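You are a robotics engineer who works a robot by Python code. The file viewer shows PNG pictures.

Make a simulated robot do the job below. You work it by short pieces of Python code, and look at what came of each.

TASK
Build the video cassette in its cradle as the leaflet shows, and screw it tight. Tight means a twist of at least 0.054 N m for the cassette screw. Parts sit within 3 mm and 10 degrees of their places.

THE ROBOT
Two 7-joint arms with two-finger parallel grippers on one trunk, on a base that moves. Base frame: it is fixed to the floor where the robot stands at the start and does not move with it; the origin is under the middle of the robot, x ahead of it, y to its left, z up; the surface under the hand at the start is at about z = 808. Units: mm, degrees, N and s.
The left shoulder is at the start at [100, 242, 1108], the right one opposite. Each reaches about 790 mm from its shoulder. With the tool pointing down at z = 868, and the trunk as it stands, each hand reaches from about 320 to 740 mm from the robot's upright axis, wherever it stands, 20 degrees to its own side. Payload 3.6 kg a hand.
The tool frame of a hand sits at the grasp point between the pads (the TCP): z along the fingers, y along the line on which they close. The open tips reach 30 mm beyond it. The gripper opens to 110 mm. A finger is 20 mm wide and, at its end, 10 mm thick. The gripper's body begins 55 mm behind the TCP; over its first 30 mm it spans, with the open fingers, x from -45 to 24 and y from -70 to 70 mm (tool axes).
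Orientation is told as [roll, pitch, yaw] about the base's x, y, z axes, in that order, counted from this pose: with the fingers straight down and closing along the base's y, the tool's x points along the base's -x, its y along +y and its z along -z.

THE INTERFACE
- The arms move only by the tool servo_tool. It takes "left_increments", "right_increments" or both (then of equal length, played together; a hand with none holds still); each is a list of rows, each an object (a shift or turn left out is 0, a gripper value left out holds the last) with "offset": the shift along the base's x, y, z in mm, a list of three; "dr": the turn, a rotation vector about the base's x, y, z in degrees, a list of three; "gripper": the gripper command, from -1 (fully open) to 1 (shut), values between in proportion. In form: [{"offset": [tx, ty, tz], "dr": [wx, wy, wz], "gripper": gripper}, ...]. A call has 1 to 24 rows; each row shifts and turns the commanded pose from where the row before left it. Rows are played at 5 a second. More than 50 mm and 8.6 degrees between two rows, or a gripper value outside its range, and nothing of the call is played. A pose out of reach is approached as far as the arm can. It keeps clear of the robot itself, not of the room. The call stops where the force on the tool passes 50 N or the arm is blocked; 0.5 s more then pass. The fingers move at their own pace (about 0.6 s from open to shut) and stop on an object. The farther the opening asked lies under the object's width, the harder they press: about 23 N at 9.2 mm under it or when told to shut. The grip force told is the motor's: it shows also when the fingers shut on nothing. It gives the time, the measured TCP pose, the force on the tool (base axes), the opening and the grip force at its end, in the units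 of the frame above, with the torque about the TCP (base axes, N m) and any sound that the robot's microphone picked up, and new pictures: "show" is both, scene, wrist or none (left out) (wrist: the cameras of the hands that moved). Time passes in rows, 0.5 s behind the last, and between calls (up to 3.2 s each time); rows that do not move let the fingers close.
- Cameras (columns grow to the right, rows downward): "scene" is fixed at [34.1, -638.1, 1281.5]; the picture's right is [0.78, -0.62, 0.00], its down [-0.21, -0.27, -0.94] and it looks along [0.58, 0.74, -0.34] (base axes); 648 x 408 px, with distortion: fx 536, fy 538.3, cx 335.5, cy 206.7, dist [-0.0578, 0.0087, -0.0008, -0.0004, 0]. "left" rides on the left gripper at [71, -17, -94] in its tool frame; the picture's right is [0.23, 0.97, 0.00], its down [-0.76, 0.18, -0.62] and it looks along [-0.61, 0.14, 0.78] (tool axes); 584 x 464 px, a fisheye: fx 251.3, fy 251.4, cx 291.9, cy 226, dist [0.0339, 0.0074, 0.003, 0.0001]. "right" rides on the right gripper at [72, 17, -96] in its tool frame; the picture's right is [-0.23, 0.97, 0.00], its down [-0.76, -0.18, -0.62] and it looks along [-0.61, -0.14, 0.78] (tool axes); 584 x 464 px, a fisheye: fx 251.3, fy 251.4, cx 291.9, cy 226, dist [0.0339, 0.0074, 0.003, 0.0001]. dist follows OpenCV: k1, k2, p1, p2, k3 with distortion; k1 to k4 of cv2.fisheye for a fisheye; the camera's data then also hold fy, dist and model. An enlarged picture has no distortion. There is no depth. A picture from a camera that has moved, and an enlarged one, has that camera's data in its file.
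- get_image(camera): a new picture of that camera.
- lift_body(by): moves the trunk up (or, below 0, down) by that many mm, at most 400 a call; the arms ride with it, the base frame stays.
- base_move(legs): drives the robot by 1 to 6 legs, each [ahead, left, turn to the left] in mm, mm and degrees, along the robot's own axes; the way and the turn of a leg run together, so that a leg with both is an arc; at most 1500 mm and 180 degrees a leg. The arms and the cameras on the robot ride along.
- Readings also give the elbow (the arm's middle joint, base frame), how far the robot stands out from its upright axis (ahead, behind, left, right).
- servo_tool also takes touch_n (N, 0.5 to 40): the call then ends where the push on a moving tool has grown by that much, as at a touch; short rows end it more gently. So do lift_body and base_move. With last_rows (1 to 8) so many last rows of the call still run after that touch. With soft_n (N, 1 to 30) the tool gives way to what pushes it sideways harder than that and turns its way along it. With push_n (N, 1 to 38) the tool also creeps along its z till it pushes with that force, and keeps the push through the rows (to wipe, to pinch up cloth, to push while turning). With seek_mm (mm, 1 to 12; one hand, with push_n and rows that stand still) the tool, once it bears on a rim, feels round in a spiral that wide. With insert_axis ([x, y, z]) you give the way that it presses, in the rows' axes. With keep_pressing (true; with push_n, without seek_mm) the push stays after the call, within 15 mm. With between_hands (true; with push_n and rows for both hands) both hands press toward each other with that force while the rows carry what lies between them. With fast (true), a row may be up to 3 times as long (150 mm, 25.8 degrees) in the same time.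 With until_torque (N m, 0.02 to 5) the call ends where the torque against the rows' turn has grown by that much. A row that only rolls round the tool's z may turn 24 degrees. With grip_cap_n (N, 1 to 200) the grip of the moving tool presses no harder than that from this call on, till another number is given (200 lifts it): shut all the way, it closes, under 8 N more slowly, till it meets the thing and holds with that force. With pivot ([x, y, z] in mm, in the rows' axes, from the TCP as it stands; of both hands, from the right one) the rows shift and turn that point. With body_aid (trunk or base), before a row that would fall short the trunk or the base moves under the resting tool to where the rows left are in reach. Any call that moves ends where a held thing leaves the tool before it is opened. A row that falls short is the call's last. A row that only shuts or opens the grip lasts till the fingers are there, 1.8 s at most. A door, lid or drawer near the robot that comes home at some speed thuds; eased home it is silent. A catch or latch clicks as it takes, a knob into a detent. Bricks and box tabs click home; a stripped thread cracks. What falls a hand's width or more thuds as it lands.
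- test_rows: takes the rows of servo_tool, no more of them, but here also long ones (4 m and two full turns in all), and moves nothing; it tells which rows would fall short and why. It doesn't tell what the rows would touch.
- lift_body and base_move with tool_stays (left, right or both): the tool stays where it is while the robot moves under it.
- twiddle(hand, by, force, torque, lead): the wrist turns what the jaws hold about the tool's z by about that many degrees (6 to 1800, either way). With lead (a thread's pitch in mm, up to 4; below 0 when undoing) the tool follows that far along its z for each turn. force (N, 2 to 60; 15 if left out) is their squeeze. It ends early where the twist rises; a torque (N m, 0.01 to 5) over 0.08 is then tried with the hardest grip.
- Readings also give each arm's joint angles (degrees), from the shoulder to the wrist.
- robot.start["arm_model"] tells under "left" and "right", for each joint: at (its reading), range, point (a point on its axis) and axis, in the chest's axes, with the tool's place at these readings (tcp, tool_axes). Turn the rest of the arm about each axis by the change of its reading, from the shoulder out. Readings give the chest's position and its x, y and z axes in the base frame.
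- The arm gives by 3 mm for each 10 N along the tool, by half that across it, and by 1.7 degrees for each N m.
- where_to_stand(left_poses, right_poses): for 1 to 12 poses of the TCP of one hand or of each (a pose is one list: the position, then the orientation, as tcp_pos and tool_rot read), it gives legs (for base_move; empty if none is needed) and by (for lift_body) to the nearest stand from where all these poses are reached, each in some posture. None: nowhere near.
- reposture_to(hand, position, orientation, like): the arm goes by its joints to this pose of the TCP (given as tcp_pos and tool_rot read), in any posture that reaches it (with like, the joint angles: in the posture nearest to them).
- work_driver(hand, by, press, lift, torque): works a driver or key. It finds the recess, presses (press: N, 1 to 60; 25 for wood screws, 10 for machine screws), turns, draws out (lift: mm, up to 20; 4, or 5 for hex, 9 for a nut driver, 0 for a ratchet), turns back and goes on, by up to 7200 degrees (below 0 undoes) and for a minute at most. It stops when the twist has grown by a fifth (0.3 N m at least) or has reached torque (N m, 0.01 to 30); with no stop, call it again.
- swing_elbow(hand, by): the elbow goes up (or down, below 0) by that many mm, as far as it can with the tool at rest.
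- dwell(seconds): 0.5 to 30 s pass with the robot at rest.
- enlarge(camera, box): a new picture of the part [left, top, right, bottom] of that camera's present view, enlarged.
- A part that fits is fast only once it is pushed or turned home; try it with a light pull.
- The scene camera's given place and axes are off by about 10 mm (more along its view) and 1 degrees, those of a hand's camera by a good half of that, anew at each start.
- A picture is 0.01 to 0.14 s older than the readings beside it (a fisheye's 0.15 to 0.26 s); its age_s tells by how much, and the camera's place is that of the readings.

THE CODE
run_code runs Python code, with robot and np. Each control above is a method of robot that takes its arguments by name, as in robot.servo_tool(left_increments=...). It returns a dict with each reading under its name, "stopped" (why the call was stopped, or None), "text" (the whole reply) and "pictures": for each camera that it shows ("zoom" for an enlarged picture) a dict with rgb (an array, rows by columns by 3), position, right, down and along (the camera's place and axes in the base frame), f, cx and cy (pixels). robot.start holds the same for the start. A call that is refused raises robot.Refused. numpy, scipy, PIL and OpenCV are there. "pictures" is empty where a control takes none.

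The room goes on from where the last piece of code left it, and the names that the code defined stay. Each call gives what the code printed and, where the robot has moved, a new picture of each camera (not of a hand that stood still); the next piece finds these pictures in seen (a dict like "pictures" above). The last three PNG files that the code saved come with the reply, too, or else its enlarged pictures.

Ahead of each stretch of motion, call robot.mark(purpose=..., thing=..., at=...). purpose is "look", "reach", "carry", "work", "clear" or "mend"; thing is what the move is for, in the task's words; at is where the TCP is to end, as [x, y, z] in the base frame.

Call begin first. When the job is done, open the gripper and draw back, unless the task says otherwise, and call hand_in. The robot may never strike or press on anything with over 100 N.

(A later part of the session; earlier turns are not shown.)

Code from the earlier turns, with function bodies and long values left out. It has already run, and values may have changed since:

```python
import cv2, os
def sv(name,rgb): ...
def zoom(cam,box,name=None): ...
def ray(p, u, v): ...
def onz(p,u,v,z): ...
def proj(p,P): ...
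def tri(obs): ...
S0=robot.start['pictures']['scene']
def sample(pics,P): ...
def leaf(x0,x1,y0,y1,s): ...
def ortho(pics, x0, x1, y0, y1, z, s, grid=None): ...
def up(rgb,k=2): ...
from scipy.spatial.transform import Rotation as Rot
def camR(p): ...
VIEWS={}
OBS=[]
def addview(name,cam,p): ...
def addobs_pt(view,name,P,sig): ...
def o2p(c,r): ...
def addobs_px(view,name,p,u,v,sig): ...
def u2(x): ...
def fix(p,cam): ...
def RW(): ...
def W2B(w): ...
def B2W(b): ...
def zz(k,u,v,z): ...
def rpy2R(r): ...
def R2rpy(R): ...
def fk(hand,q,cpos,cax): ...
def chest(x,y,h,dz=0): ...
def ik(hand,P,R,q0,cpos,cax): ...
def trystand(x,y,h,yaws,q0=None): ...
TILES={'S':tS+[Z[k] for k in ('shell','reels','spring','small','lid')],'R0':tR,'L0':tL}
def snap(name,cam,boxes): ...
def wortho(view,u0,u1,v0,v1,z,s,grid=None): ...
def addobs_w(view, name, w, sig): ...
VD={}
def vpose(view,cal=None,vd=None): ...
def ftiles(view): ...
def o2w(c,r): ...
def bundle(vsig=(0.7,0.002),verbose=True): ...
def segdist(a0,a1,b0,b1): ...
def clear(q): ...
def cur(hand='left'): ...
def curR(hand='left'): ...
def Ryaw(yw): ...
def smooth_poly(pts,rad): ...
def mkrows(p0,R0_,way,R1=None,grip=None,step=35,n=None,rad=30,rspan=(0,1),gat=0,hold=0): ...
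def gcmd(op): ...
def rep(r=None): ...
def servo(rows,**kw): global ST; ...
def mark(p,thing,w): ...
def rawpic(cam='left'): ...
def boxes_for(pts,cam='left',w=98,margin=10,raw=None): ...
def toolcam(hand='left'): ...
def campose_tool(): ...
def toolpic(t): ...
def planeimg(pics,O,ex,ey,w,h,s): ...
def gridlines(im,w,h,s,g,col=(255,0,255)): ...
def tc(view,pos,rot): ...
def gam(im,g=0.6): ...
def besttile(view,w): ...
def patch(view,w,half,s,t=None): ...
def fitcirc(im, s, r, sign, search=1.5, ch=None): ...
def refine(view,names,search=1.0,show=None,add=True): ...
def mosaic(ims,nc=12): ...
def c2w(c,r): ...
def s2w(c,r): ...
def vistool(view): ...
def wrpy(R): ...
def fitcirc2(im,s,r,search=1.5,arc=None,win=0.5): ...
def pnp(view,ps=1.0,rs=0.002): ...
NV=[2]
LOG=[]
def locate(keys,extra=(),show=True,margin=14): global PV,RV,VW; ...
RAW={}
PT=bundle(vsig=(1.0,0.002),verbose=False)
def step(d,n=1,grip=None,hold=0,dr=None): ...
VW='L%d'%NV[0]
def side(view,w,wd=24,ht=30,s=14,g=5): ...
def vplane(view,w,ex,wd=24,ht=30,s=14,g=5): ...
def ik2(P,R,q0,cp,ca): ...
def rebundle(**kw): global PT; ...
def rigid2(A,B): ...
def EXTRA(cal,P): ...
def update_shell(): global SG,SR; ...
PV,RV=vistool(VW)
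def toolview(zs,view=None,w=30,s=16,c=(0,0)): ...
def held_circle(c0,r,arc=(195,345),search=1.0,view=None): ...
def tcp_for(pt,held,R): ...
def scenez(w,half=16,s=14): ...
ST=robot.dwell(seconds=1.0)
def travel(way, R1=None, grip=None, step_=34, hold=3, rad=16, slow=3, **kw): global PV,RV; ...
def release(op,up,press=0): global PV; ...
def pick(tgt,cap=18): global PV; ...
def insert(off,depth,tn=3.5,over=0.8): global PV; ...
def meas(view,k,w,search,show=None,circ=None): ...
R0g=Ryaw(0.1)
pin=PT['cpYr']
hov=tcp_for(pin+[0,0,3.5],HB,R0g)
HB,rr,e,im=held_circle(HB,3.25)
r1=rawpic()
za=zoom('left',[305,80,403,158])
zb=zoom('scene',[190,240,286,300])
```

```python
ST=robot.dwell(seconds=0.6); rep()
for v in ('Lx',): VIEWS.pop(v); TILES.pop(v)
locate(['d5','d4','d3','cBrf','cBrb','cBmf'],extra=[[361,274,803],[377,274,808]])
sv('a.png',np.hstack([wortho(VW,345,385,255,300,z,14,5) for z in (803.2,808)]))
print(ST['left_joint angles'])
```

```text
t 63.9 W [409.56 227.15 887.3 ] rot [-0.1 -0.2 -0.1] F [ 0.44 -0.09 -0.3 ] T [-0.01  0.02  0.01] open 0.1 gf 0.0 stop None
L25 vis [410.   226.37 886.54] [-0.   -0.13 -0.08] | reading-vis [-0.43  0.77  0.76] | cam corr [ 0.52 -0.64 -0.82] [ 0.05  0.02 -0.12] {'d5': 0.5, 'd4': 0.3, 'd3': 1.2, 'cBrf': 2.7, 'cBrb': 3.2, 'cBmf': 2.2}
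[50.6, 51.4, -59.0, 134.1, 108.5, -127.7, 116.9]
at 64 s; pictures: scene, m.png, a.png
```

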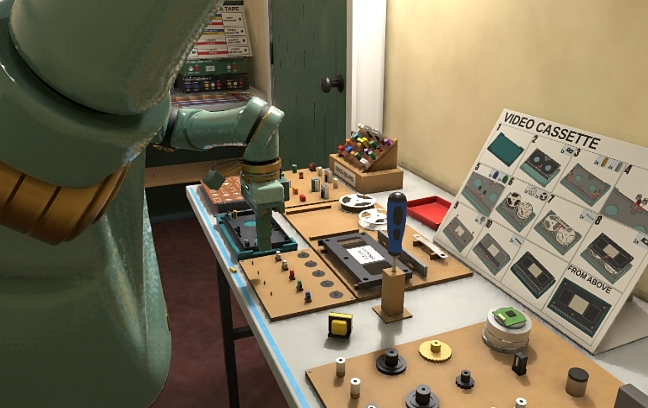

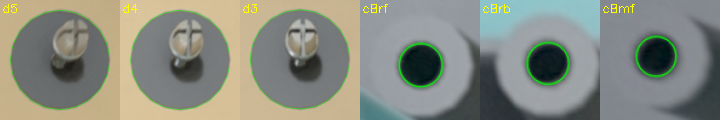

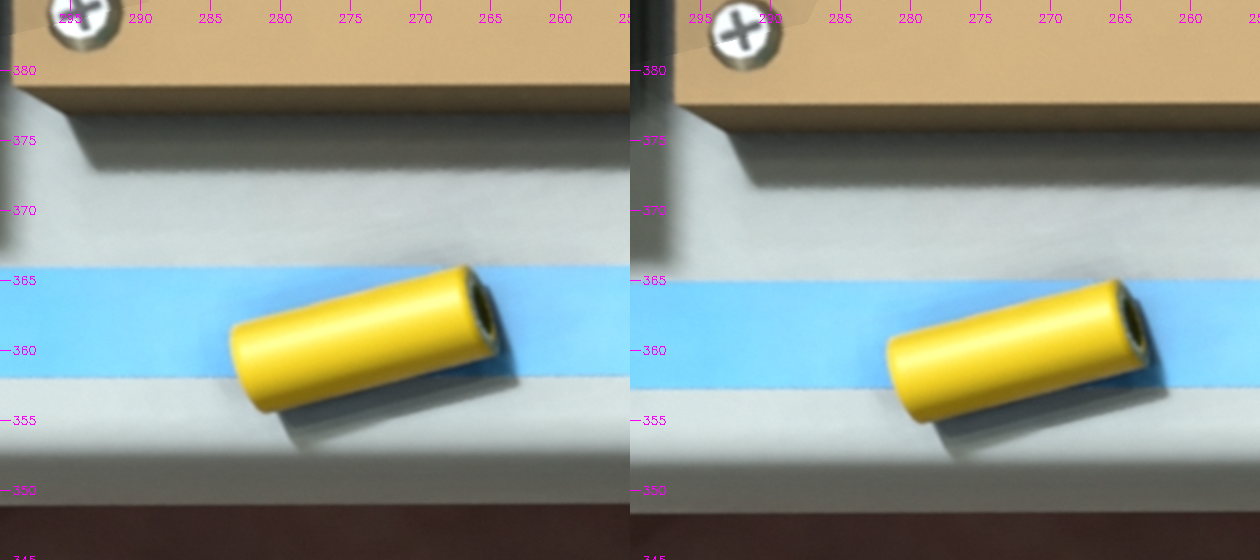

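```python
a_=np.array([-np.sin(np.radians(14)),np.cos(np.radians(14)),0]); n_=np.array([a_[1],-a_[0],0]); zz_=np.array([0,0,1.]); c45=np.sqrt(.5)
RE=np.array([362.86,265.4,803.2]); LE=RE+17*a_
Rpick=RW()@np.array([c45*(a_-zz_),n_,-c45*(a_+zz_)]).T
def Rplace(ang):
    e=np.array([np.sin(np.radians(ang)),np.cos(np.radians(ang)),0]); x=c45*(zz_-e); z=-c45*(e+zz_); return RW()@np.array([x,np.cross(z,x),z]).T
CORN=np.array([10.,0,30])
Q=LE-4.2*a_; Q[2]=800.4
Ppick=tcp_for(Q,CORN,Rpick); print(Q,Ppick,np.linalg.det(Rpick))
q0=np.array(ST['left_joint angles']); cp,ca=np.array(ST['chest position']),np.array(ST['chest axes'])
def ikpath(P0,R0_,P1,R1,q,n=10,rv=None):
    rv=Rot.from_matrix(R1@R0_.T).as_rotvec() if rv is None else rv; worst=0
    for t in np.linspace(1/n,1,n):
        q,e=ik('left',W2B(P0*(1-t)+P1*t),Rot.from_rotvec(rv*t).as_matrix()@R0_,q,cp,ca); worst=max(worst,e)
    return q,worst
q1,e=ikpath(PV,RV,Ppick+[0,0,15],Rpick,q0); print('pick',np.round(q1),e)
HBt=Rpick.T@W2B(RE-Ppick); print('roller bottom in tool',HBt)
for ang in (15,30,45,60):
    Rp=Rplace(ang); Pp=tcp_for(PT['cpYr']+[0,0,4],HBt,Rp); rv=Rot.from_matrix(Rp@Rpick.T).as_rotvec(); th=np.linalg.norm(rv)
    for rv_ in (rv,rv/th*(th-2*np.pi)):
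        q2,e=ikpath(Ppick+[0,0,50],Rpick,Pp,Rp,q1,18,rv_); print(ang,np.round(np.degrees(B2W(rv_))),np.round(q2),round(e,1))
rows=mkrows(PV,RV,[Ppick+[0,0,50],Ppick+[0,0,15]],Rpick,grip=gcmd(10),step=25,hold=3,rspan=(0,0.85))
print(len(rows),robot.test_rows(left_increments=rows)['text'])
```

```text
[359.76 277.82 800.4 ] [356.34 291.54 828.68] 1.0000000000000002
pick [-26.  47.  14. 128. 109. -82. -42.] 4.32325476254325
roller bottom in tool [-1.03 -0.   37.07]
15 [  1. 115. 111.] [ 21.  70. -31. 101. 141. -92. 112.] 0.0
15 [  -1. -144. -139.] [  14.   36.    8.  115.  160. -161. -169.] 95.5
30 [ 15. 108. 101.] [  43.   68.  -53.   95.  147. -102.  107.] 0.0
30 [ -22. -153. -143.] [  20.   39.   -4.  116.  161. -161. -169.] 128.1
45 [ 28. 101.  91.] [  60.   64.  -72.   90.  151. -111.  101.] 0.0
45 [ -44. -160. -145.] [  27.   41.  -18.  119.  161. -161. -169.] 163.9
60 [40. 93. 81.] [  72.   58.  -86.   87.  154. -118.   95.] 0.0
60 [ -70. -166. -144.] [  35.   42.  -32.  122.  161. -161. -169.] 199.4
20 every row is in reach
at 64 s; pictures: scene
```

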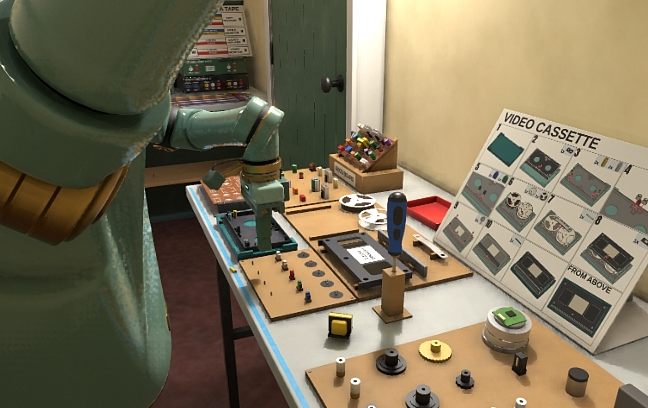

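```python
mark('mend','second yellow roller',Ppick)
rows=mkrows(PV,RV,[Ppick+[0,0,50],Ppick+[0,0,15]],Rpick,grip=gcmd(10),step=25,hold=4,rspan=(0,0.85))
servo(rows); print(ST['left_joint angles'],B2W(ST['left_elbow'])); PV=Ppick+[0,0,15]; RV=Rpick
NV[0]+=1; VW='L%d'%NV[0]; raw=rawpic(); RAW[VW]=raw
snap(VW,'left',boxes_for([LE,Q+[0,0,15],PT['bs1'],PT['cBrf'],PT['d1'],PT['W2']],raw=raw))
print(vistool(VW)[0],np.degrees(Rot.from_matrix(vistool(VW)[1]@Rpick.T).as_rotvec()),'aim',PV)
def draw(t,pts,col=(255,0,255),k=2,lines=()):
    im=up(gam(t['rgb'],0.75),k).copy()
    for p in pts:
        u,v=(proj(t,W2B(p))+0.5)*k-0.5; cv2.drawMarker(im,(int(round(u)),int(round(v))),col,cv2.MARKER_CROSS,9,1)
    for L in lines:
        uv=(proj(t,W2B(np.array(L)))+0.5)*k-0.5; cv2.polylines(im,[np.round(uv*16).astype(np.int32)],False,(0,255,255),1,cv2.LINE_AA,4)
    return im
def circ3(c,ax,r):
    ax=np.array(ax,float)/np.linalg.norm(ax); e1=np.cross(ax,[0.3,0.1,1]); e1/=np.linalg.norm(e1); e2=np.cross(ax,e1); t=np.linspace(0,2*np.pi,40)[:,None]
    return np.array(c)+r*(np.cos(t)*e1+np.sin(t)*e2)
def fingerlines(P,R,op,z=30):
    out=[]
    for s in (-1,1):
        y0,y1=s*op/2,s*(op/2+10)
        out.append([P+B2W(R@np.array(p,float)) for p in ([10,y0,5],[10,y0,z],[-10,y0,z],[-10,y0,5])])
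        out.append([P+B2W(R@np.array(p,float)) for p in ([10,y0,z],[10,y1,z],[-10,y1,z],[-10,y0,z])])
    return out
def scenezoom(w):
    f=fix(S0,'scene'); u,v=proj(f,W2B(w)); return fix(zoom('scene',[u-48,v-30,u+48,v+30]),'scene')
t=besttile(VW,LE+[0,0,5]); sv('a.png',draw(t,[LE,RE,PT['bs1']],lines=[circ3(LE,a_,3.25),circ3(RE,a_,3.25),[[377.6,297,800],[377.6,297,808],[377.6,100,808]]]))
ts=scenezoom(Q+[0,0,10]); sv('b.png',draw(ts,[LE,RE],lines=[circ3(RE,a_,3.25)]+fingerlines(PV,RV,10)))
```

```text
t 68.2 W [355.31 291.05 843.9 ] rot [ -0.5 -45.1 -75.7] F [-0.41 -1.56 -0.4 ] T [-0.02  0.   -0.01] open 10.0 gf 0.0 stop None
    ["left joints allow a turn about the tool's z of: [100.0, -240.0]"]
[3.8, 91.2, -42.9, 127.9, 123.3, -25.9, -71.4] [ 158.73  571.33 1164.2 ]
[356.22 291.71 844.49] [-0.06  0.27  0.18] aim [356.34 291.54 843.68]
at 68 s; pictures: scene, left, a.png, b.png
```

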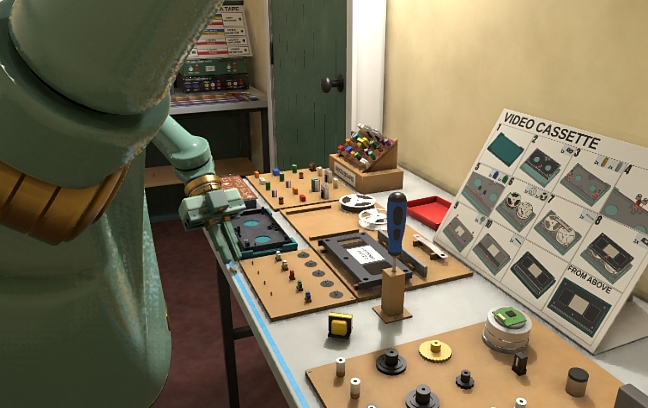

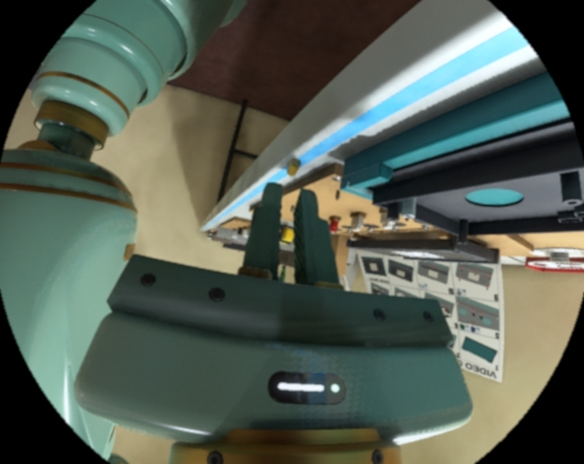

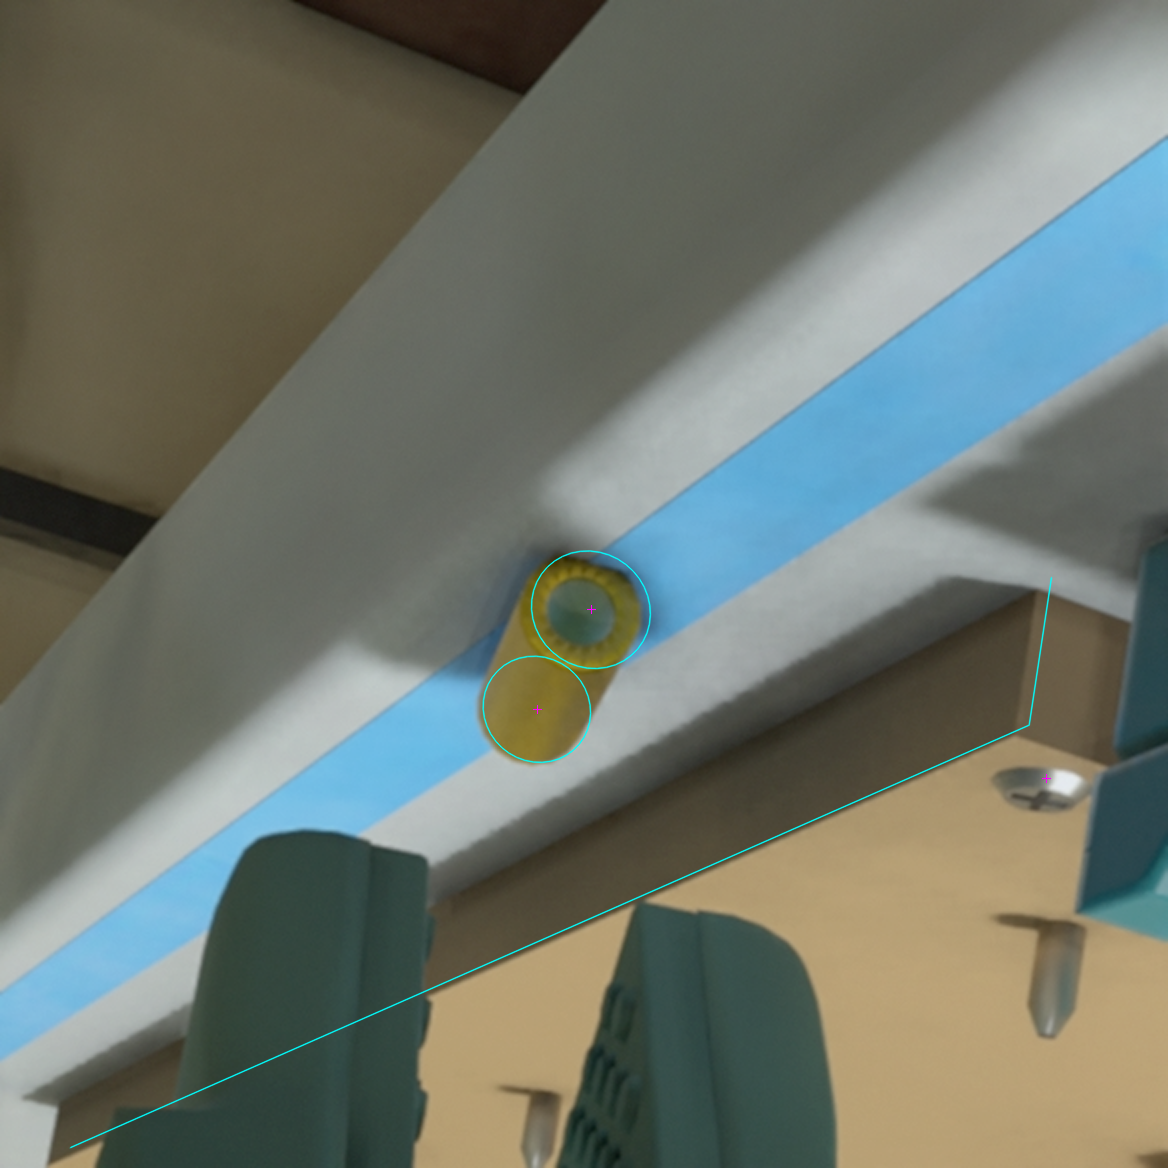

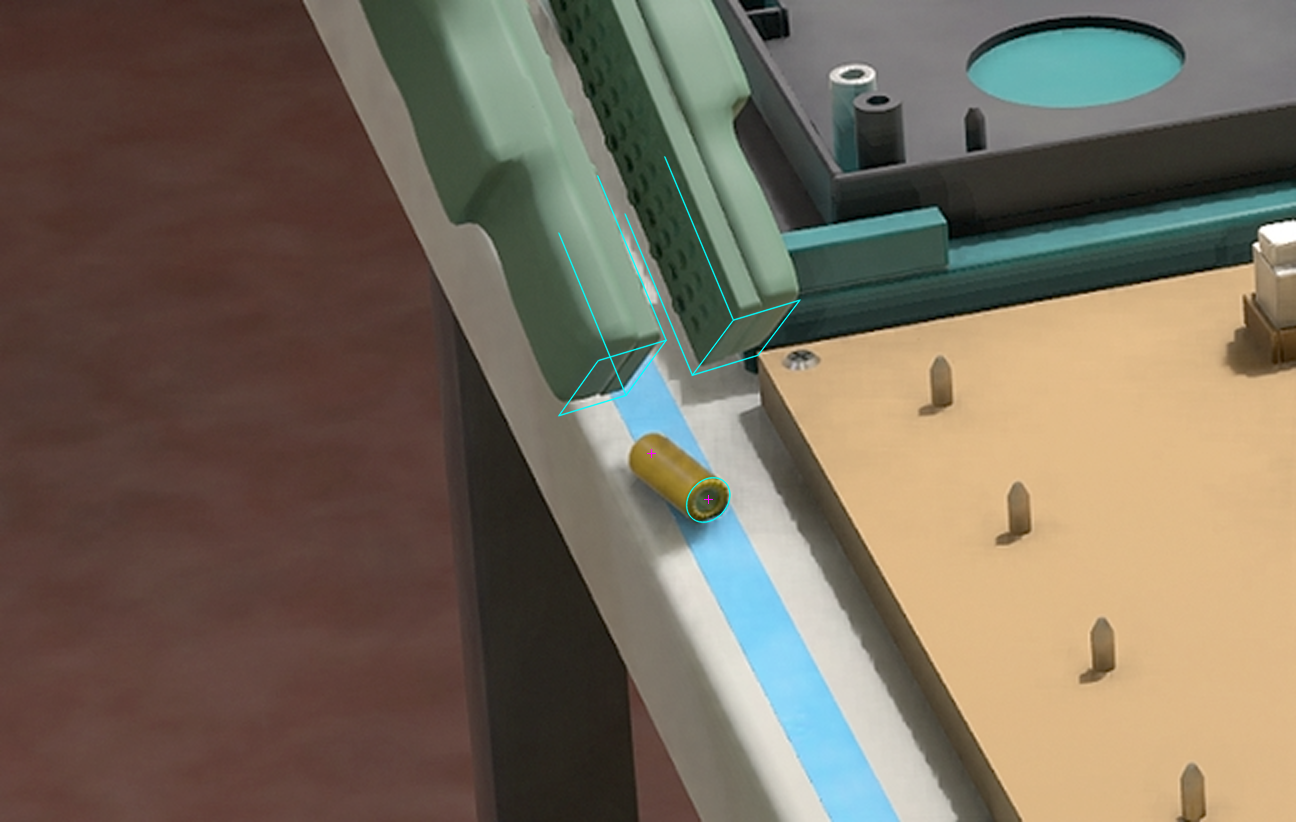

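```python
servo(step([-0.5,-0.2,-4],1)+step([0,0,-4],2,hold=3))
def look(pts):
    global VW
    NV[0]+=1; VW='L%d'%NV[0]; raw=rawpic(); RAW[VW]=raw; snap(VW,'left',boxes_for(pts,raw=raw)); return vistool(VW)
p,R=look([LE]); print(p)
def fitpix(view,obs,ps=1.0,rs=0.002):
    # obs: (work point, tile, u, v) picked by eye
    for i,(w,t,u,v) in enumerate(obs):
        PT['_%d'%i]=np.array(w,float); d=ray(t,u,v); o,R=vpose(view); OBS.append((view,'_%d'%i,camR(t).T@d,0.0006))
    e=pnp(view,ps,rs); OBS[:]=[o for o in OBS if not o[1].startswith('_')]; return e
t=besttile(VW,LE); sv('a.png',draw(t,[LE,RE,PT['bs1']],lines=[circ3(LE,a_,3.25),circ3(RE,a_,3.25),[[377.6,297,800],[377.6,297,808],[377.6,100,808]]]+fingerlines(p+[0,0,-7.5],R,10)))
ts=scenezoom(Q+[0,0,10]); sv('b.png',draw(ts,[LE,RE],lines=[circ3(RE,a_,3.25)]+fingerlines(p,R,10))[250:600,500:950])
```

```text
t 69.5 W [354.94 291.26 835.4 ] rot [ -0.5 -45.1 -75.7] F [0.81 0.84 0.  ] T [0.02 0.05 0.  ] open 10.0 gf 0.1 stop None
    ["left joints allow a turn about the tool's z of: [100.0, -240.0]"]
[356.05 291.99 836.47]
at 70 s; pictures: scene, left, a.png, b.png
```

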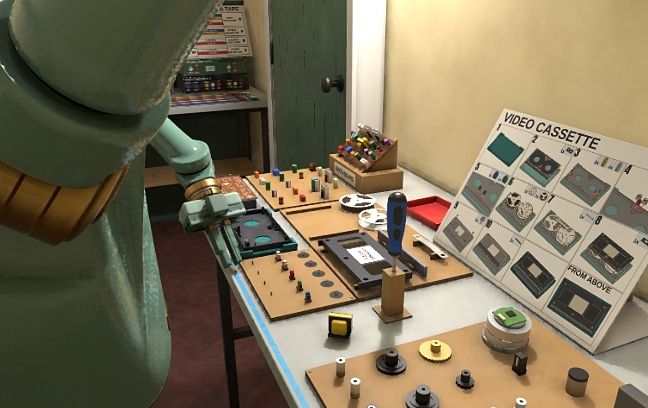

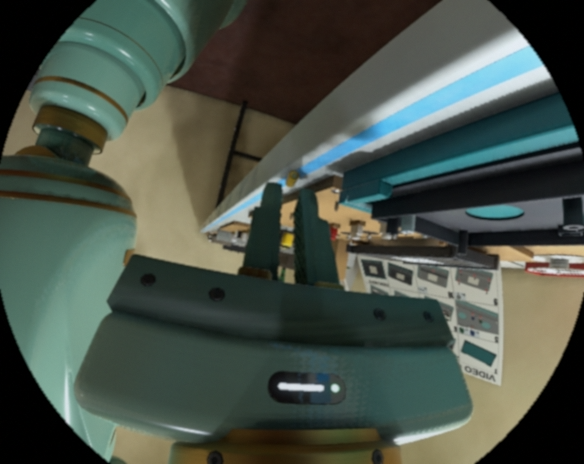

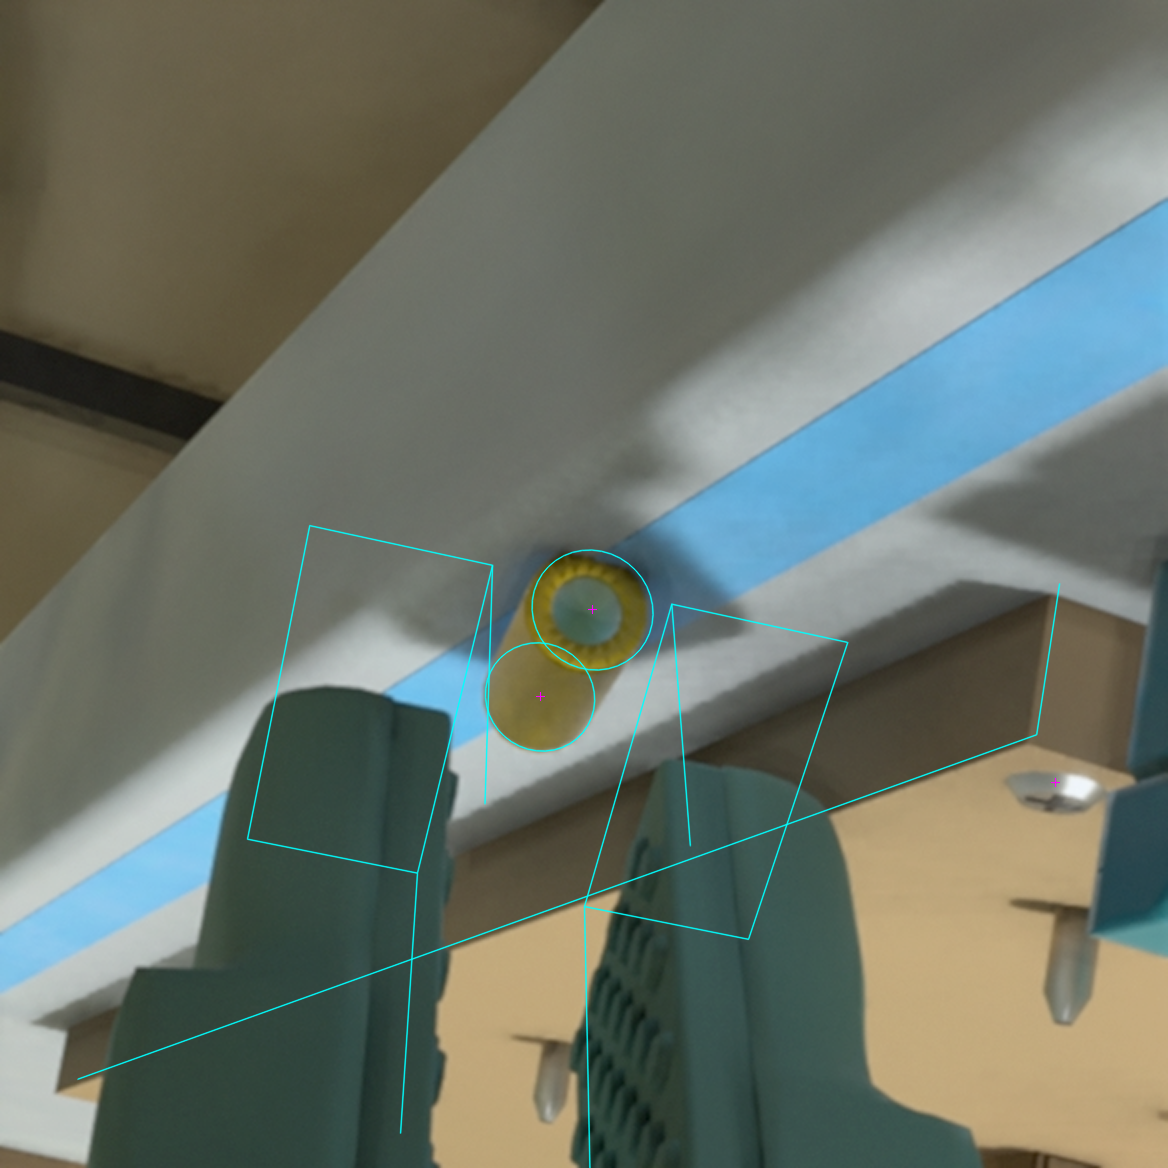

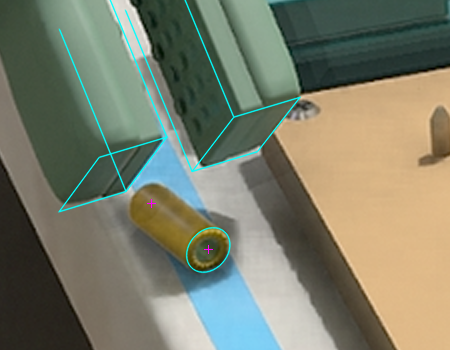

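```python
servo(step([0,0,-5],2)+step([0,0,-4.2],5,hold=1),touch_n=2.0)
p,R=look([LE]); print(p,'corner',p+B2W(R@CORN))
t=besttile(VW,LE); sv('a.png',draw(t,[LE,RE,PT['bs1']],lines=[circ3(LE,a_,3.25),[[377.6,297,800],[377.6,297,808],[377.6,100,808]]])[350:1000,200:1168])
ts=scenezoom(Q+[0,0,10]); sv('b.png',draw(ts,[],k=3)[400:900,750:1400])
```

```text
t 71.5 W [355.1  290.68 829.7 ] rot [ -0.5 -45.1 -75.8] F [-0.62 -0.79  1.5 ] T [ 0.01 -0.01  0.  ] open 9.8 gf 0.0 stop stopped in row 8 (left hand): the force on the tool changed by as much as was asked; the commanded pose now lies on the row's line, as far along as the tool got
    ["left joints allow a turn about the tool's z of: [100.0, -240.0]", "stopped in row 8 (left hand): the force on the tool changed by as much as was asked; the commanded pose now lies on the row's line, as far along as the tool got"]
[355.31 293.21 827.22] corner [358.56 279.42 798.95]
at 72 s; pictures: scene, left, a.png, b.png
```

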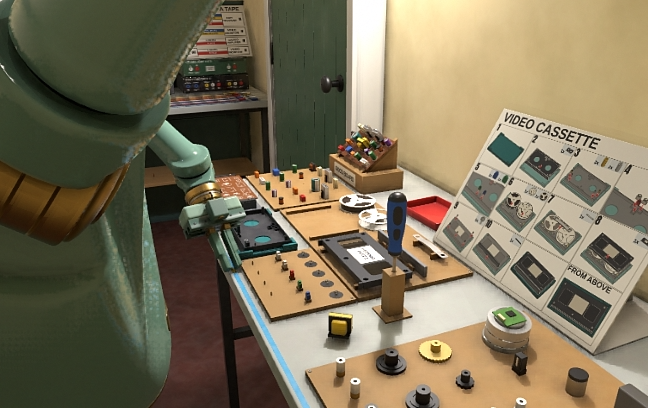

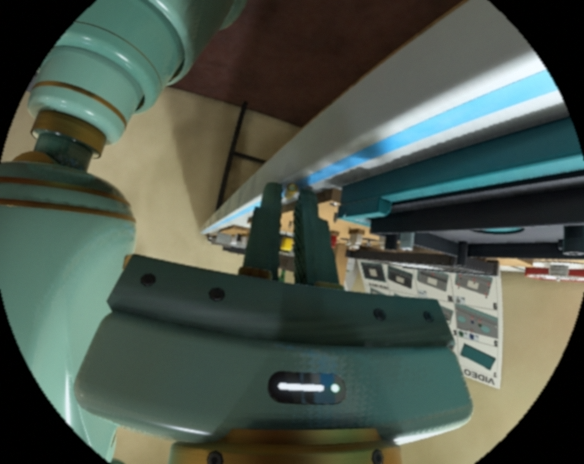

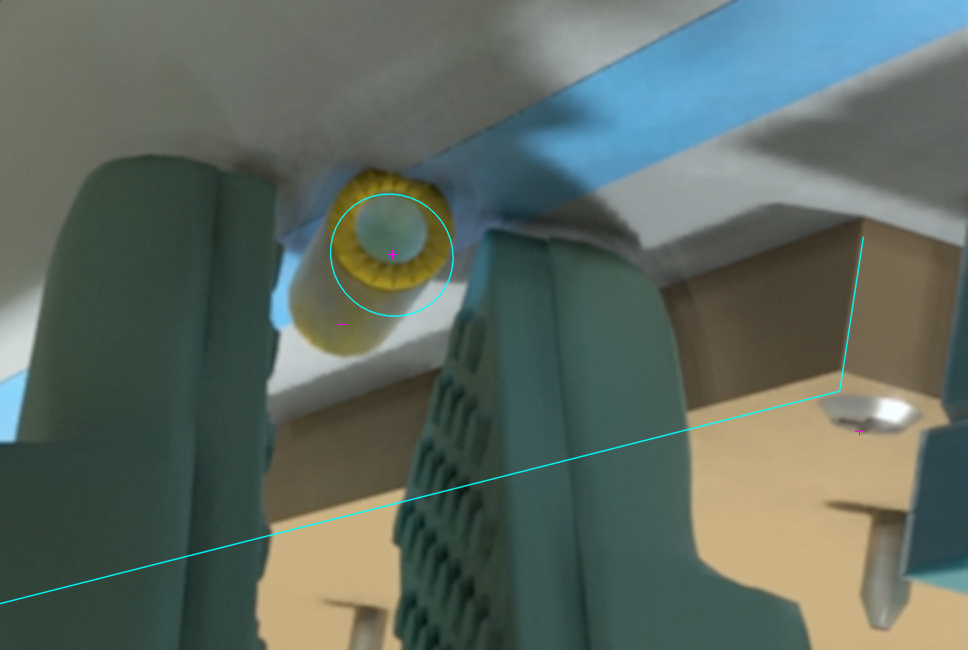

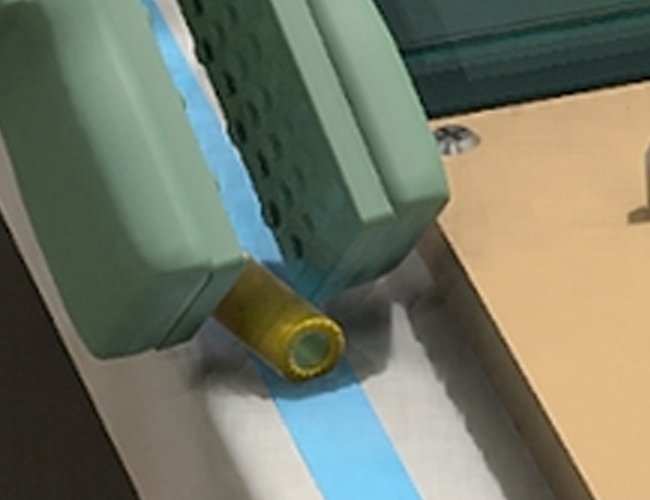

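```python
servo([{'gripper':gcmd(3.2)}]+step([0,0,0],3),grip_cap_n=7.5)
p,R=look([LE]); t=besttile(VW,LE); i1=draw(t,[])[400:800,350:850]; ts=scenezoom(Q+[0,0,10]); i2=draw(ts,[],k=3)[500:900,800:1300]
if ST['left_opening']>5:
    servo(step([0,0,1.5],1)+step([0,0,4.5],2,hold=2))
    p,R=look([LE+[0,0,6]]); t=besttile(VW,LE+[0,0,6]); i3=draw(t,[])[400:800,350:850]; ts=scenezoom(Q+[0,0,10]); i4=draw(ts,[],k=3)[500:900,800:1300]
    sv('a.png',np.vstack([np.hstack([i1,i2]),np.hstack([i3,i4])]))
else: sv('a.png',np.hstack([i1,i2]))
```

```text
t 72.8 W [355.39 290.76 829.7 ] rot [ -0.6 -45.1 -75.7] F [-0.44  0.5   1.6 ] T [-0.08  0.03  0.  ] open 6.3 gf 6.1 stop None
    ["left joints allow a turn about the tool's z of: [100.0, -240.0]"]
t 73.8 W [354.01 291.63 835.1 ] rot [ -0.6 -45.1 -75.7] F [ 0.09  0.44 -0.2 ] T [-0.01  0.02 -0.04] open 6.3 gf 6.0 stop None
    ["left joints allow a turn about the tool's z of: [100.0, -240.0]"]
at 74 s; pictures: scene, left, a.png
```

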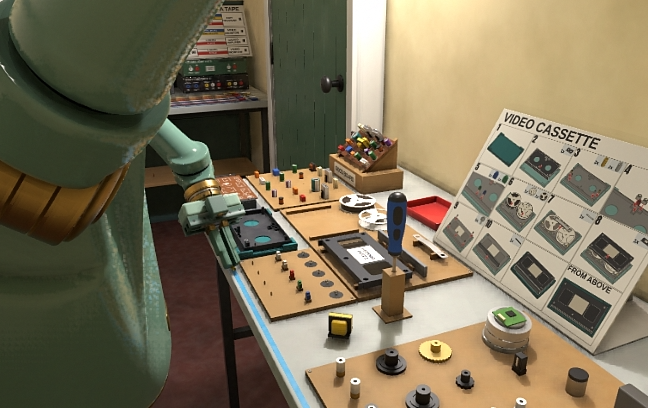

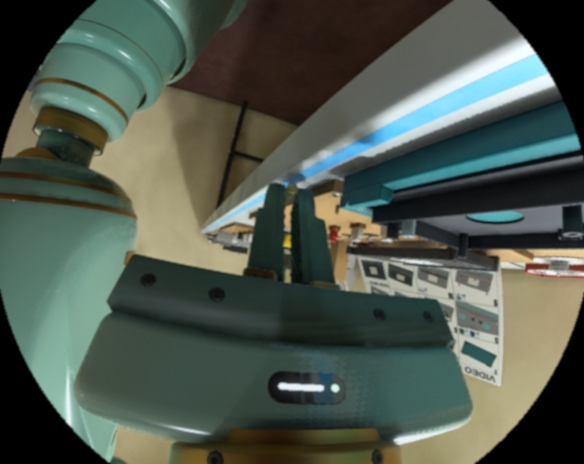

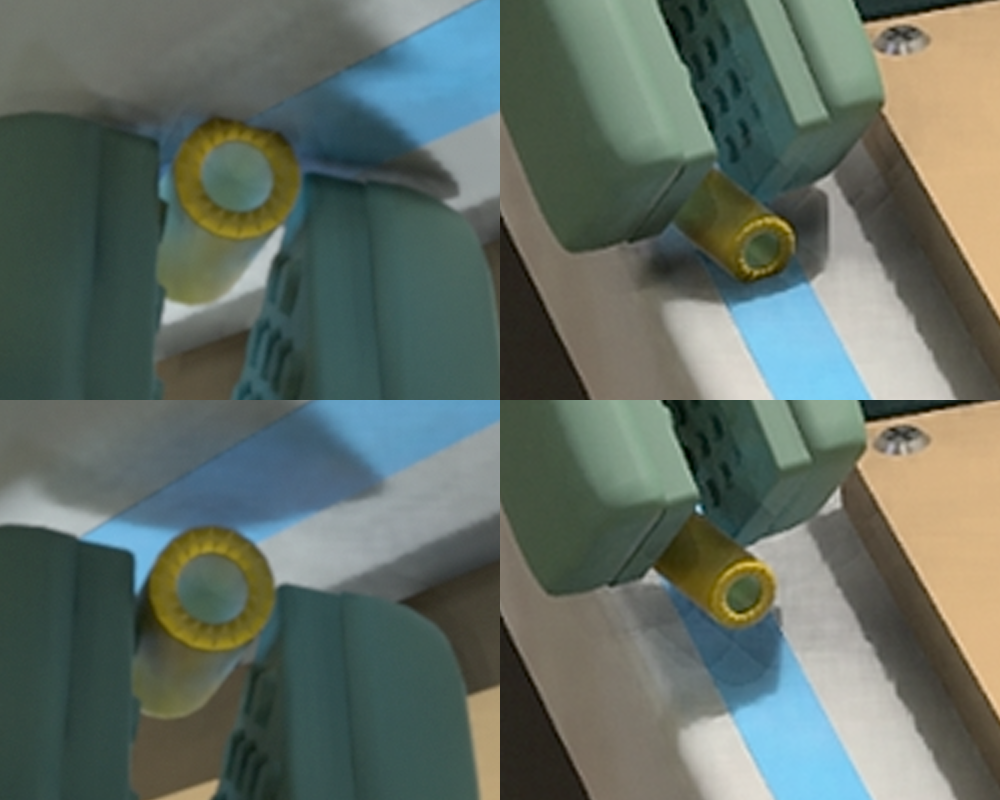

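```python
PV=np.array([356.0,292.2,834.5]); RV=Rot.from_rotvec(np.radians(W2B([0,0,0]))).as_matrix()@Rpick
HBt=Rpick.T@W2B(RE-np.array([356.3,292.0,828.5])); HTt=Rpick.T@W2B(LE-np.array([356.3,292.0,828.5])); HBt[1]=HTt[1]=0; print(HBt,HTt)
Rp=Rplace(35); pin=PT['cpYr']; hov=tcp_for(pin+[0,0,7],HBt,Rp); print(hov)
rv=Rot.from_matrix(Rp@Rpick.T).as_rotvec(); Rm=Rot.from_rotvec(rv*0.22).as_matrix()@Rpick
mid=np.array([415,335,892.])
r1_=mkrows(PV,RV,[PV+[0,0,45],mid],Rm,step=16,rad=22,rspan=(0.35,1))
r2_=mkrows(mid,Rm,[hov+[0,0,22],hov],Rp,step=10,hold=4,rad=15,rspan=(0,0.95))
print(len(r1_),len(r2_),robot.test_rows(left_increments=r1_)['text'],max(np.linalg.norm(r_.get('dr',[0])) for r_ in r2_))
mark('mend','second yellow roller',hov)
servo(r1_)
if ST['stopped'] is None:
    tr=robot.test_rows(left_increments=r2_)['text']; print(tr)
    if 'every row' in tr:
        servo(r2_); PV=hov; RV=Rp; print(ST['left_joint angles'],B2W(ST['left_elbow']))
        locate(['cBrf','cBrb','cBmf','d1','d2','d3'],extra=[pin,pin+[0,0,22]])
```

```text
[-1.48  0.   37.26] [10.54  0.   25.24]
[430.95 341.13 862.96]
10 24 every row is in reach 7.98593286371154
t 76.4 W [414.43 335.65 891.3 ] rot [-22.2 -29.  -40.4] F [-1.1  -0.91  1.  ] T [-0.01  0.02  0.  ] open 6.3 gf 5.4 stop None
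    ["left joints allow a turn about the tool's z of: [150.0, -230.0]"]
every row is in reach
t 81.2 W [431.15 338.54 861.8 ] rot [-0.4 45.  54.8] F [-0.28 -0.49  0.4 ] T [-0.    0.01 -0.03] open 6.3 gf 6.2 stop None
    ["left joints allow a turn about the tool's z of: [320.0, -70.0]"]
[44.0, 65.9, -52.2, 94.1, 147.8, -108.7, 107.8] [ 239.95  533.64 1065.1 ]
L31 vis [431.87 340.49 862.94] [-0.19 45.13 54.67] | reading-vis [-0.73 -1.94 -1.14] | cam corr [2.12 1.04 1.01] [-0.    0.03 -0.26] {'cBrb': 2.3, 'd1': 3.2, 'd2': 0.6, 'd3': 0.6}
at 81 s; pictures: scene, left, m.png
```

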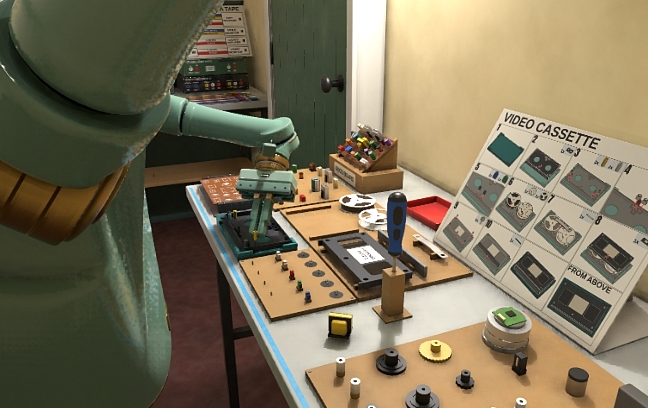

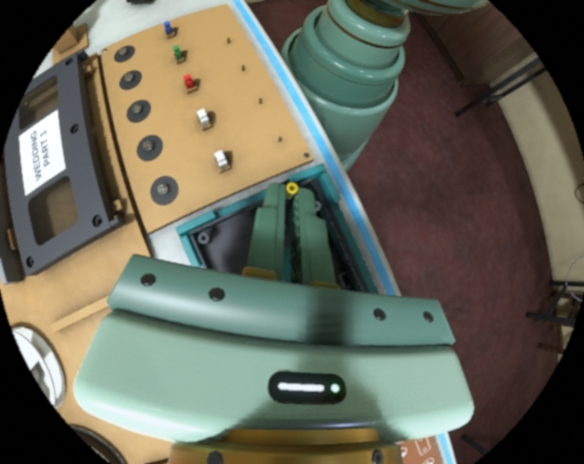

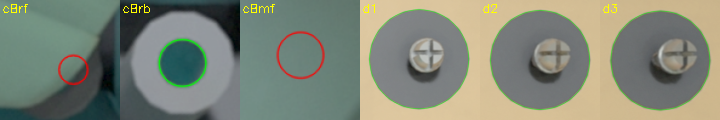

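```python
bot=PV+B2W(RV@HBt); top=PV+B2W(RV@HTt); print(bot,top,pin)
t=besttile(VW,top)
sv('a.png',draw(t,[top,bot,pin,PT['cBrf'],PT['cpWr']+[0,0,2.3]],lines=[circ3(top,zz_,3.25),circ3(bot,zz_,3.25),circ3(pin-[0,0,14.7],zz_,1.35)])[300:900,250:1100])
sv('b.png',scenez(pin+[0,0,8],half=22,s=18))
```

```text
[417.31 319.73 835.6 ] [417.3  319.78 852.6 ] [416.43 320.4  828.57]
at 81 s; pictures: a.png, b.png
```

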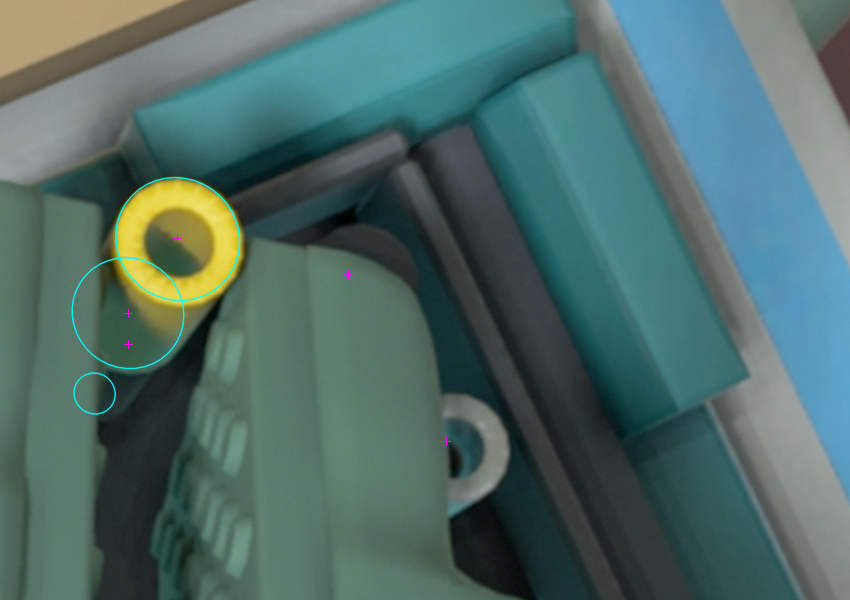

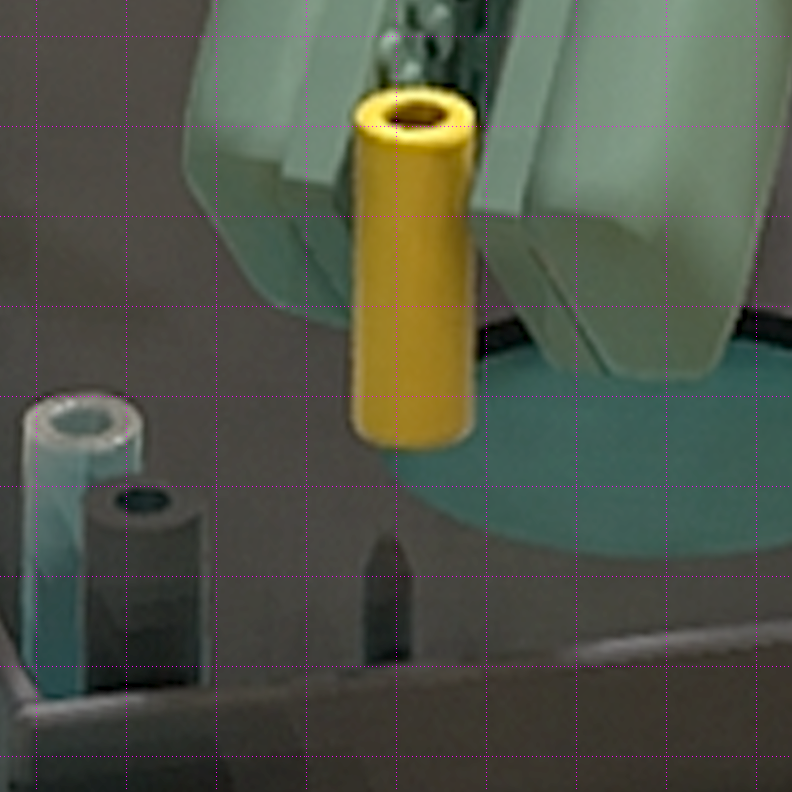

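```python
servo(step([-1.1,1.1,-2],1)+step([0,0,-2.3],1,hold=3))
locate(['cBrb','d1','d2','d3'],extra=[pin,pin+[0,0,22]],show=False)
bot=PV+B2W(RV@HBt); top=PV+B2W(RV@HTt); print(bot,top,pin)
t=besttile(VW,top)
i1=draw(t,[top,bot,pin,PT['cBrf'],PT['cpWr']+[0,0,2.3]],lines=[circ3(top,zz_,3.25),circ3(bot,zz_,3.25),circ3(PT['cBrf'],zz_,3.6),circ3(PT['cpWr']+[0,0,2.3],zz_,3.25),circ3(pin-[0,0,14.7],zz_,1.35)])[300:876,250:900]
sv('a.png',np.hstack([i1,scenez(pin+[0,0,4],half=16,s=18)]))
```

```text
t 82.3 W [431.31 342.21 858.7 ] rot [-0.4 45.  54.8] F [-0.91  0.69 -1.7 ] T [-0.02  0.   -0.03] open 6.3 gf 6.1 stop None
    ["left joints allow a turn about the tool's z of: [320.0, -70.0]"]
L32 vis [430.82 341.6  859.22] [-0.28 45.13 54.6 ] | reading-vis [ 0.49  0.61 -0.52] | cam corr [1.25 0.04 0.91] [-0.02  0.07 -0.43] {'cBrb': 2.3, 'd1': 3.3, 'd2': 0.6, 'd3': 0.6}
[416.28 320.82 831.88] [416.25 320.89 848.88] [416.43 320.4  828.57]
at 82 s; pictures: scene, left, a.png
```

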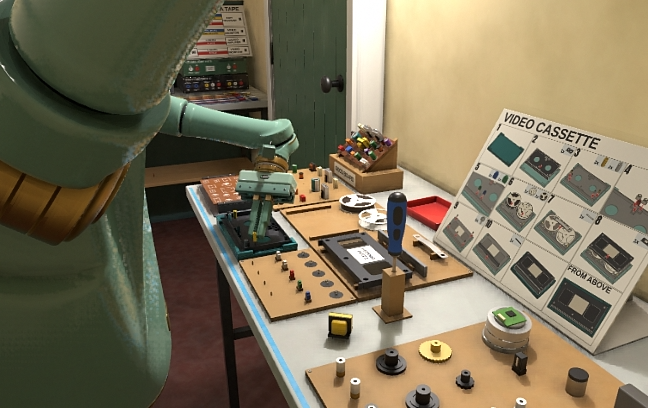

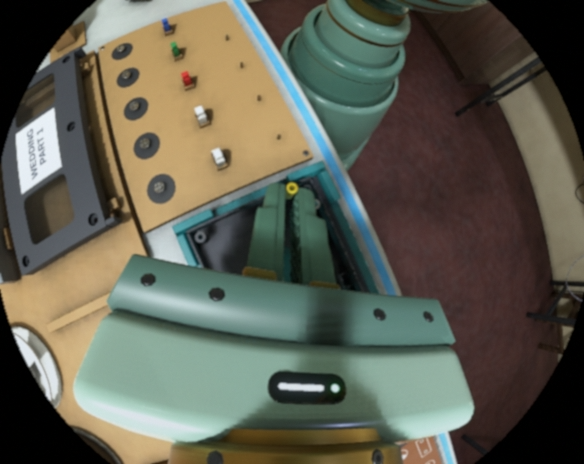

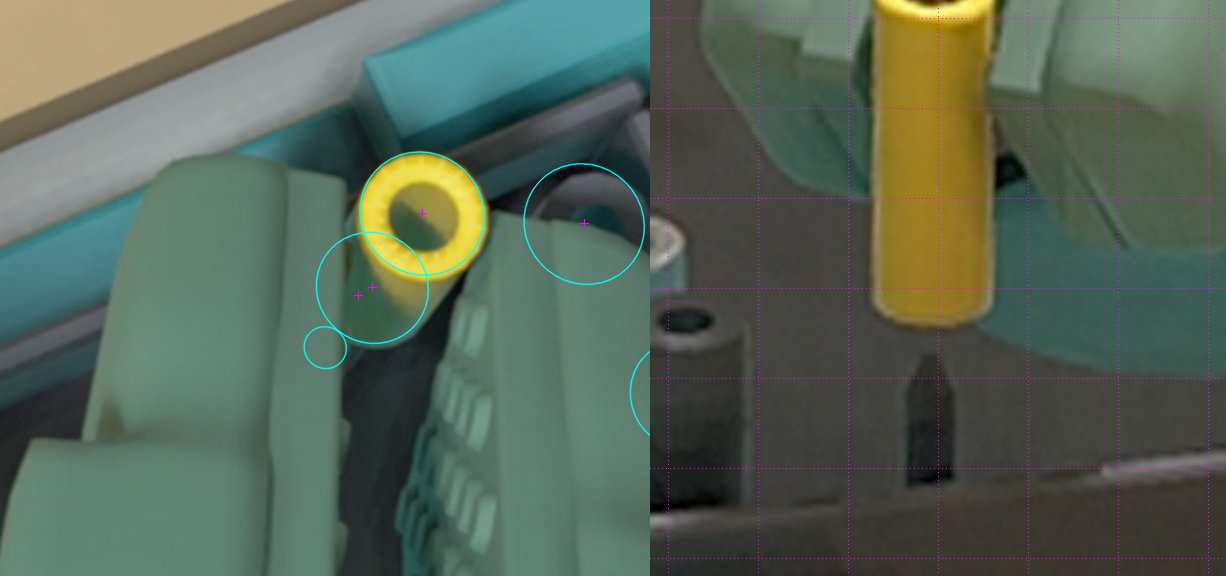

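```python
servo(step([0,0,-4.4],3)+step([0,0,-5.8],3,hold=1),touch_n=2.5)
locate(['cBrb','d1','d2','d3'],extra=[pin,pin+[0,0,12]],show=False)
bot=PV+B2W(RV@HBt); top=PV+B2W(RV@HTt); print(bot,top,pin)
t=besttile(VW,top)
i1=draw(t,[top])[300:876,250:900]
sv('a.png',np.hstack([i1,scenez(pin+[0,0,0],half=16,s=18)]))
```

```text
t 84.1 W [430.41 340.52 847.5 ] rot [-0.4 45.  54.8] F [-0.21 -0.37  0.5 ] T [0.   0.   0.01] open 6.3 gf 5.7 stop None
    ["left joints allow a turn about the tool's z of: [320.0, -70.0]"]
L33 vis [431.08 341.64 847.92] [-0.38 45.1  54.46] | reading-vis [-0.66 -1.12 -0.42] | cam corr [2.81 0.05 0.24] [ 0.    0.06 -0.33] {'cBrb': 2.3, 'd1': 3.9, 'd2': 0.8, 'd3': 1.0}
[416.54 320.87 820.57] [416.5  320.94 837.57] [416.43 320.4  828.57]
at 84 s; pictures: scene, left, a.png
```

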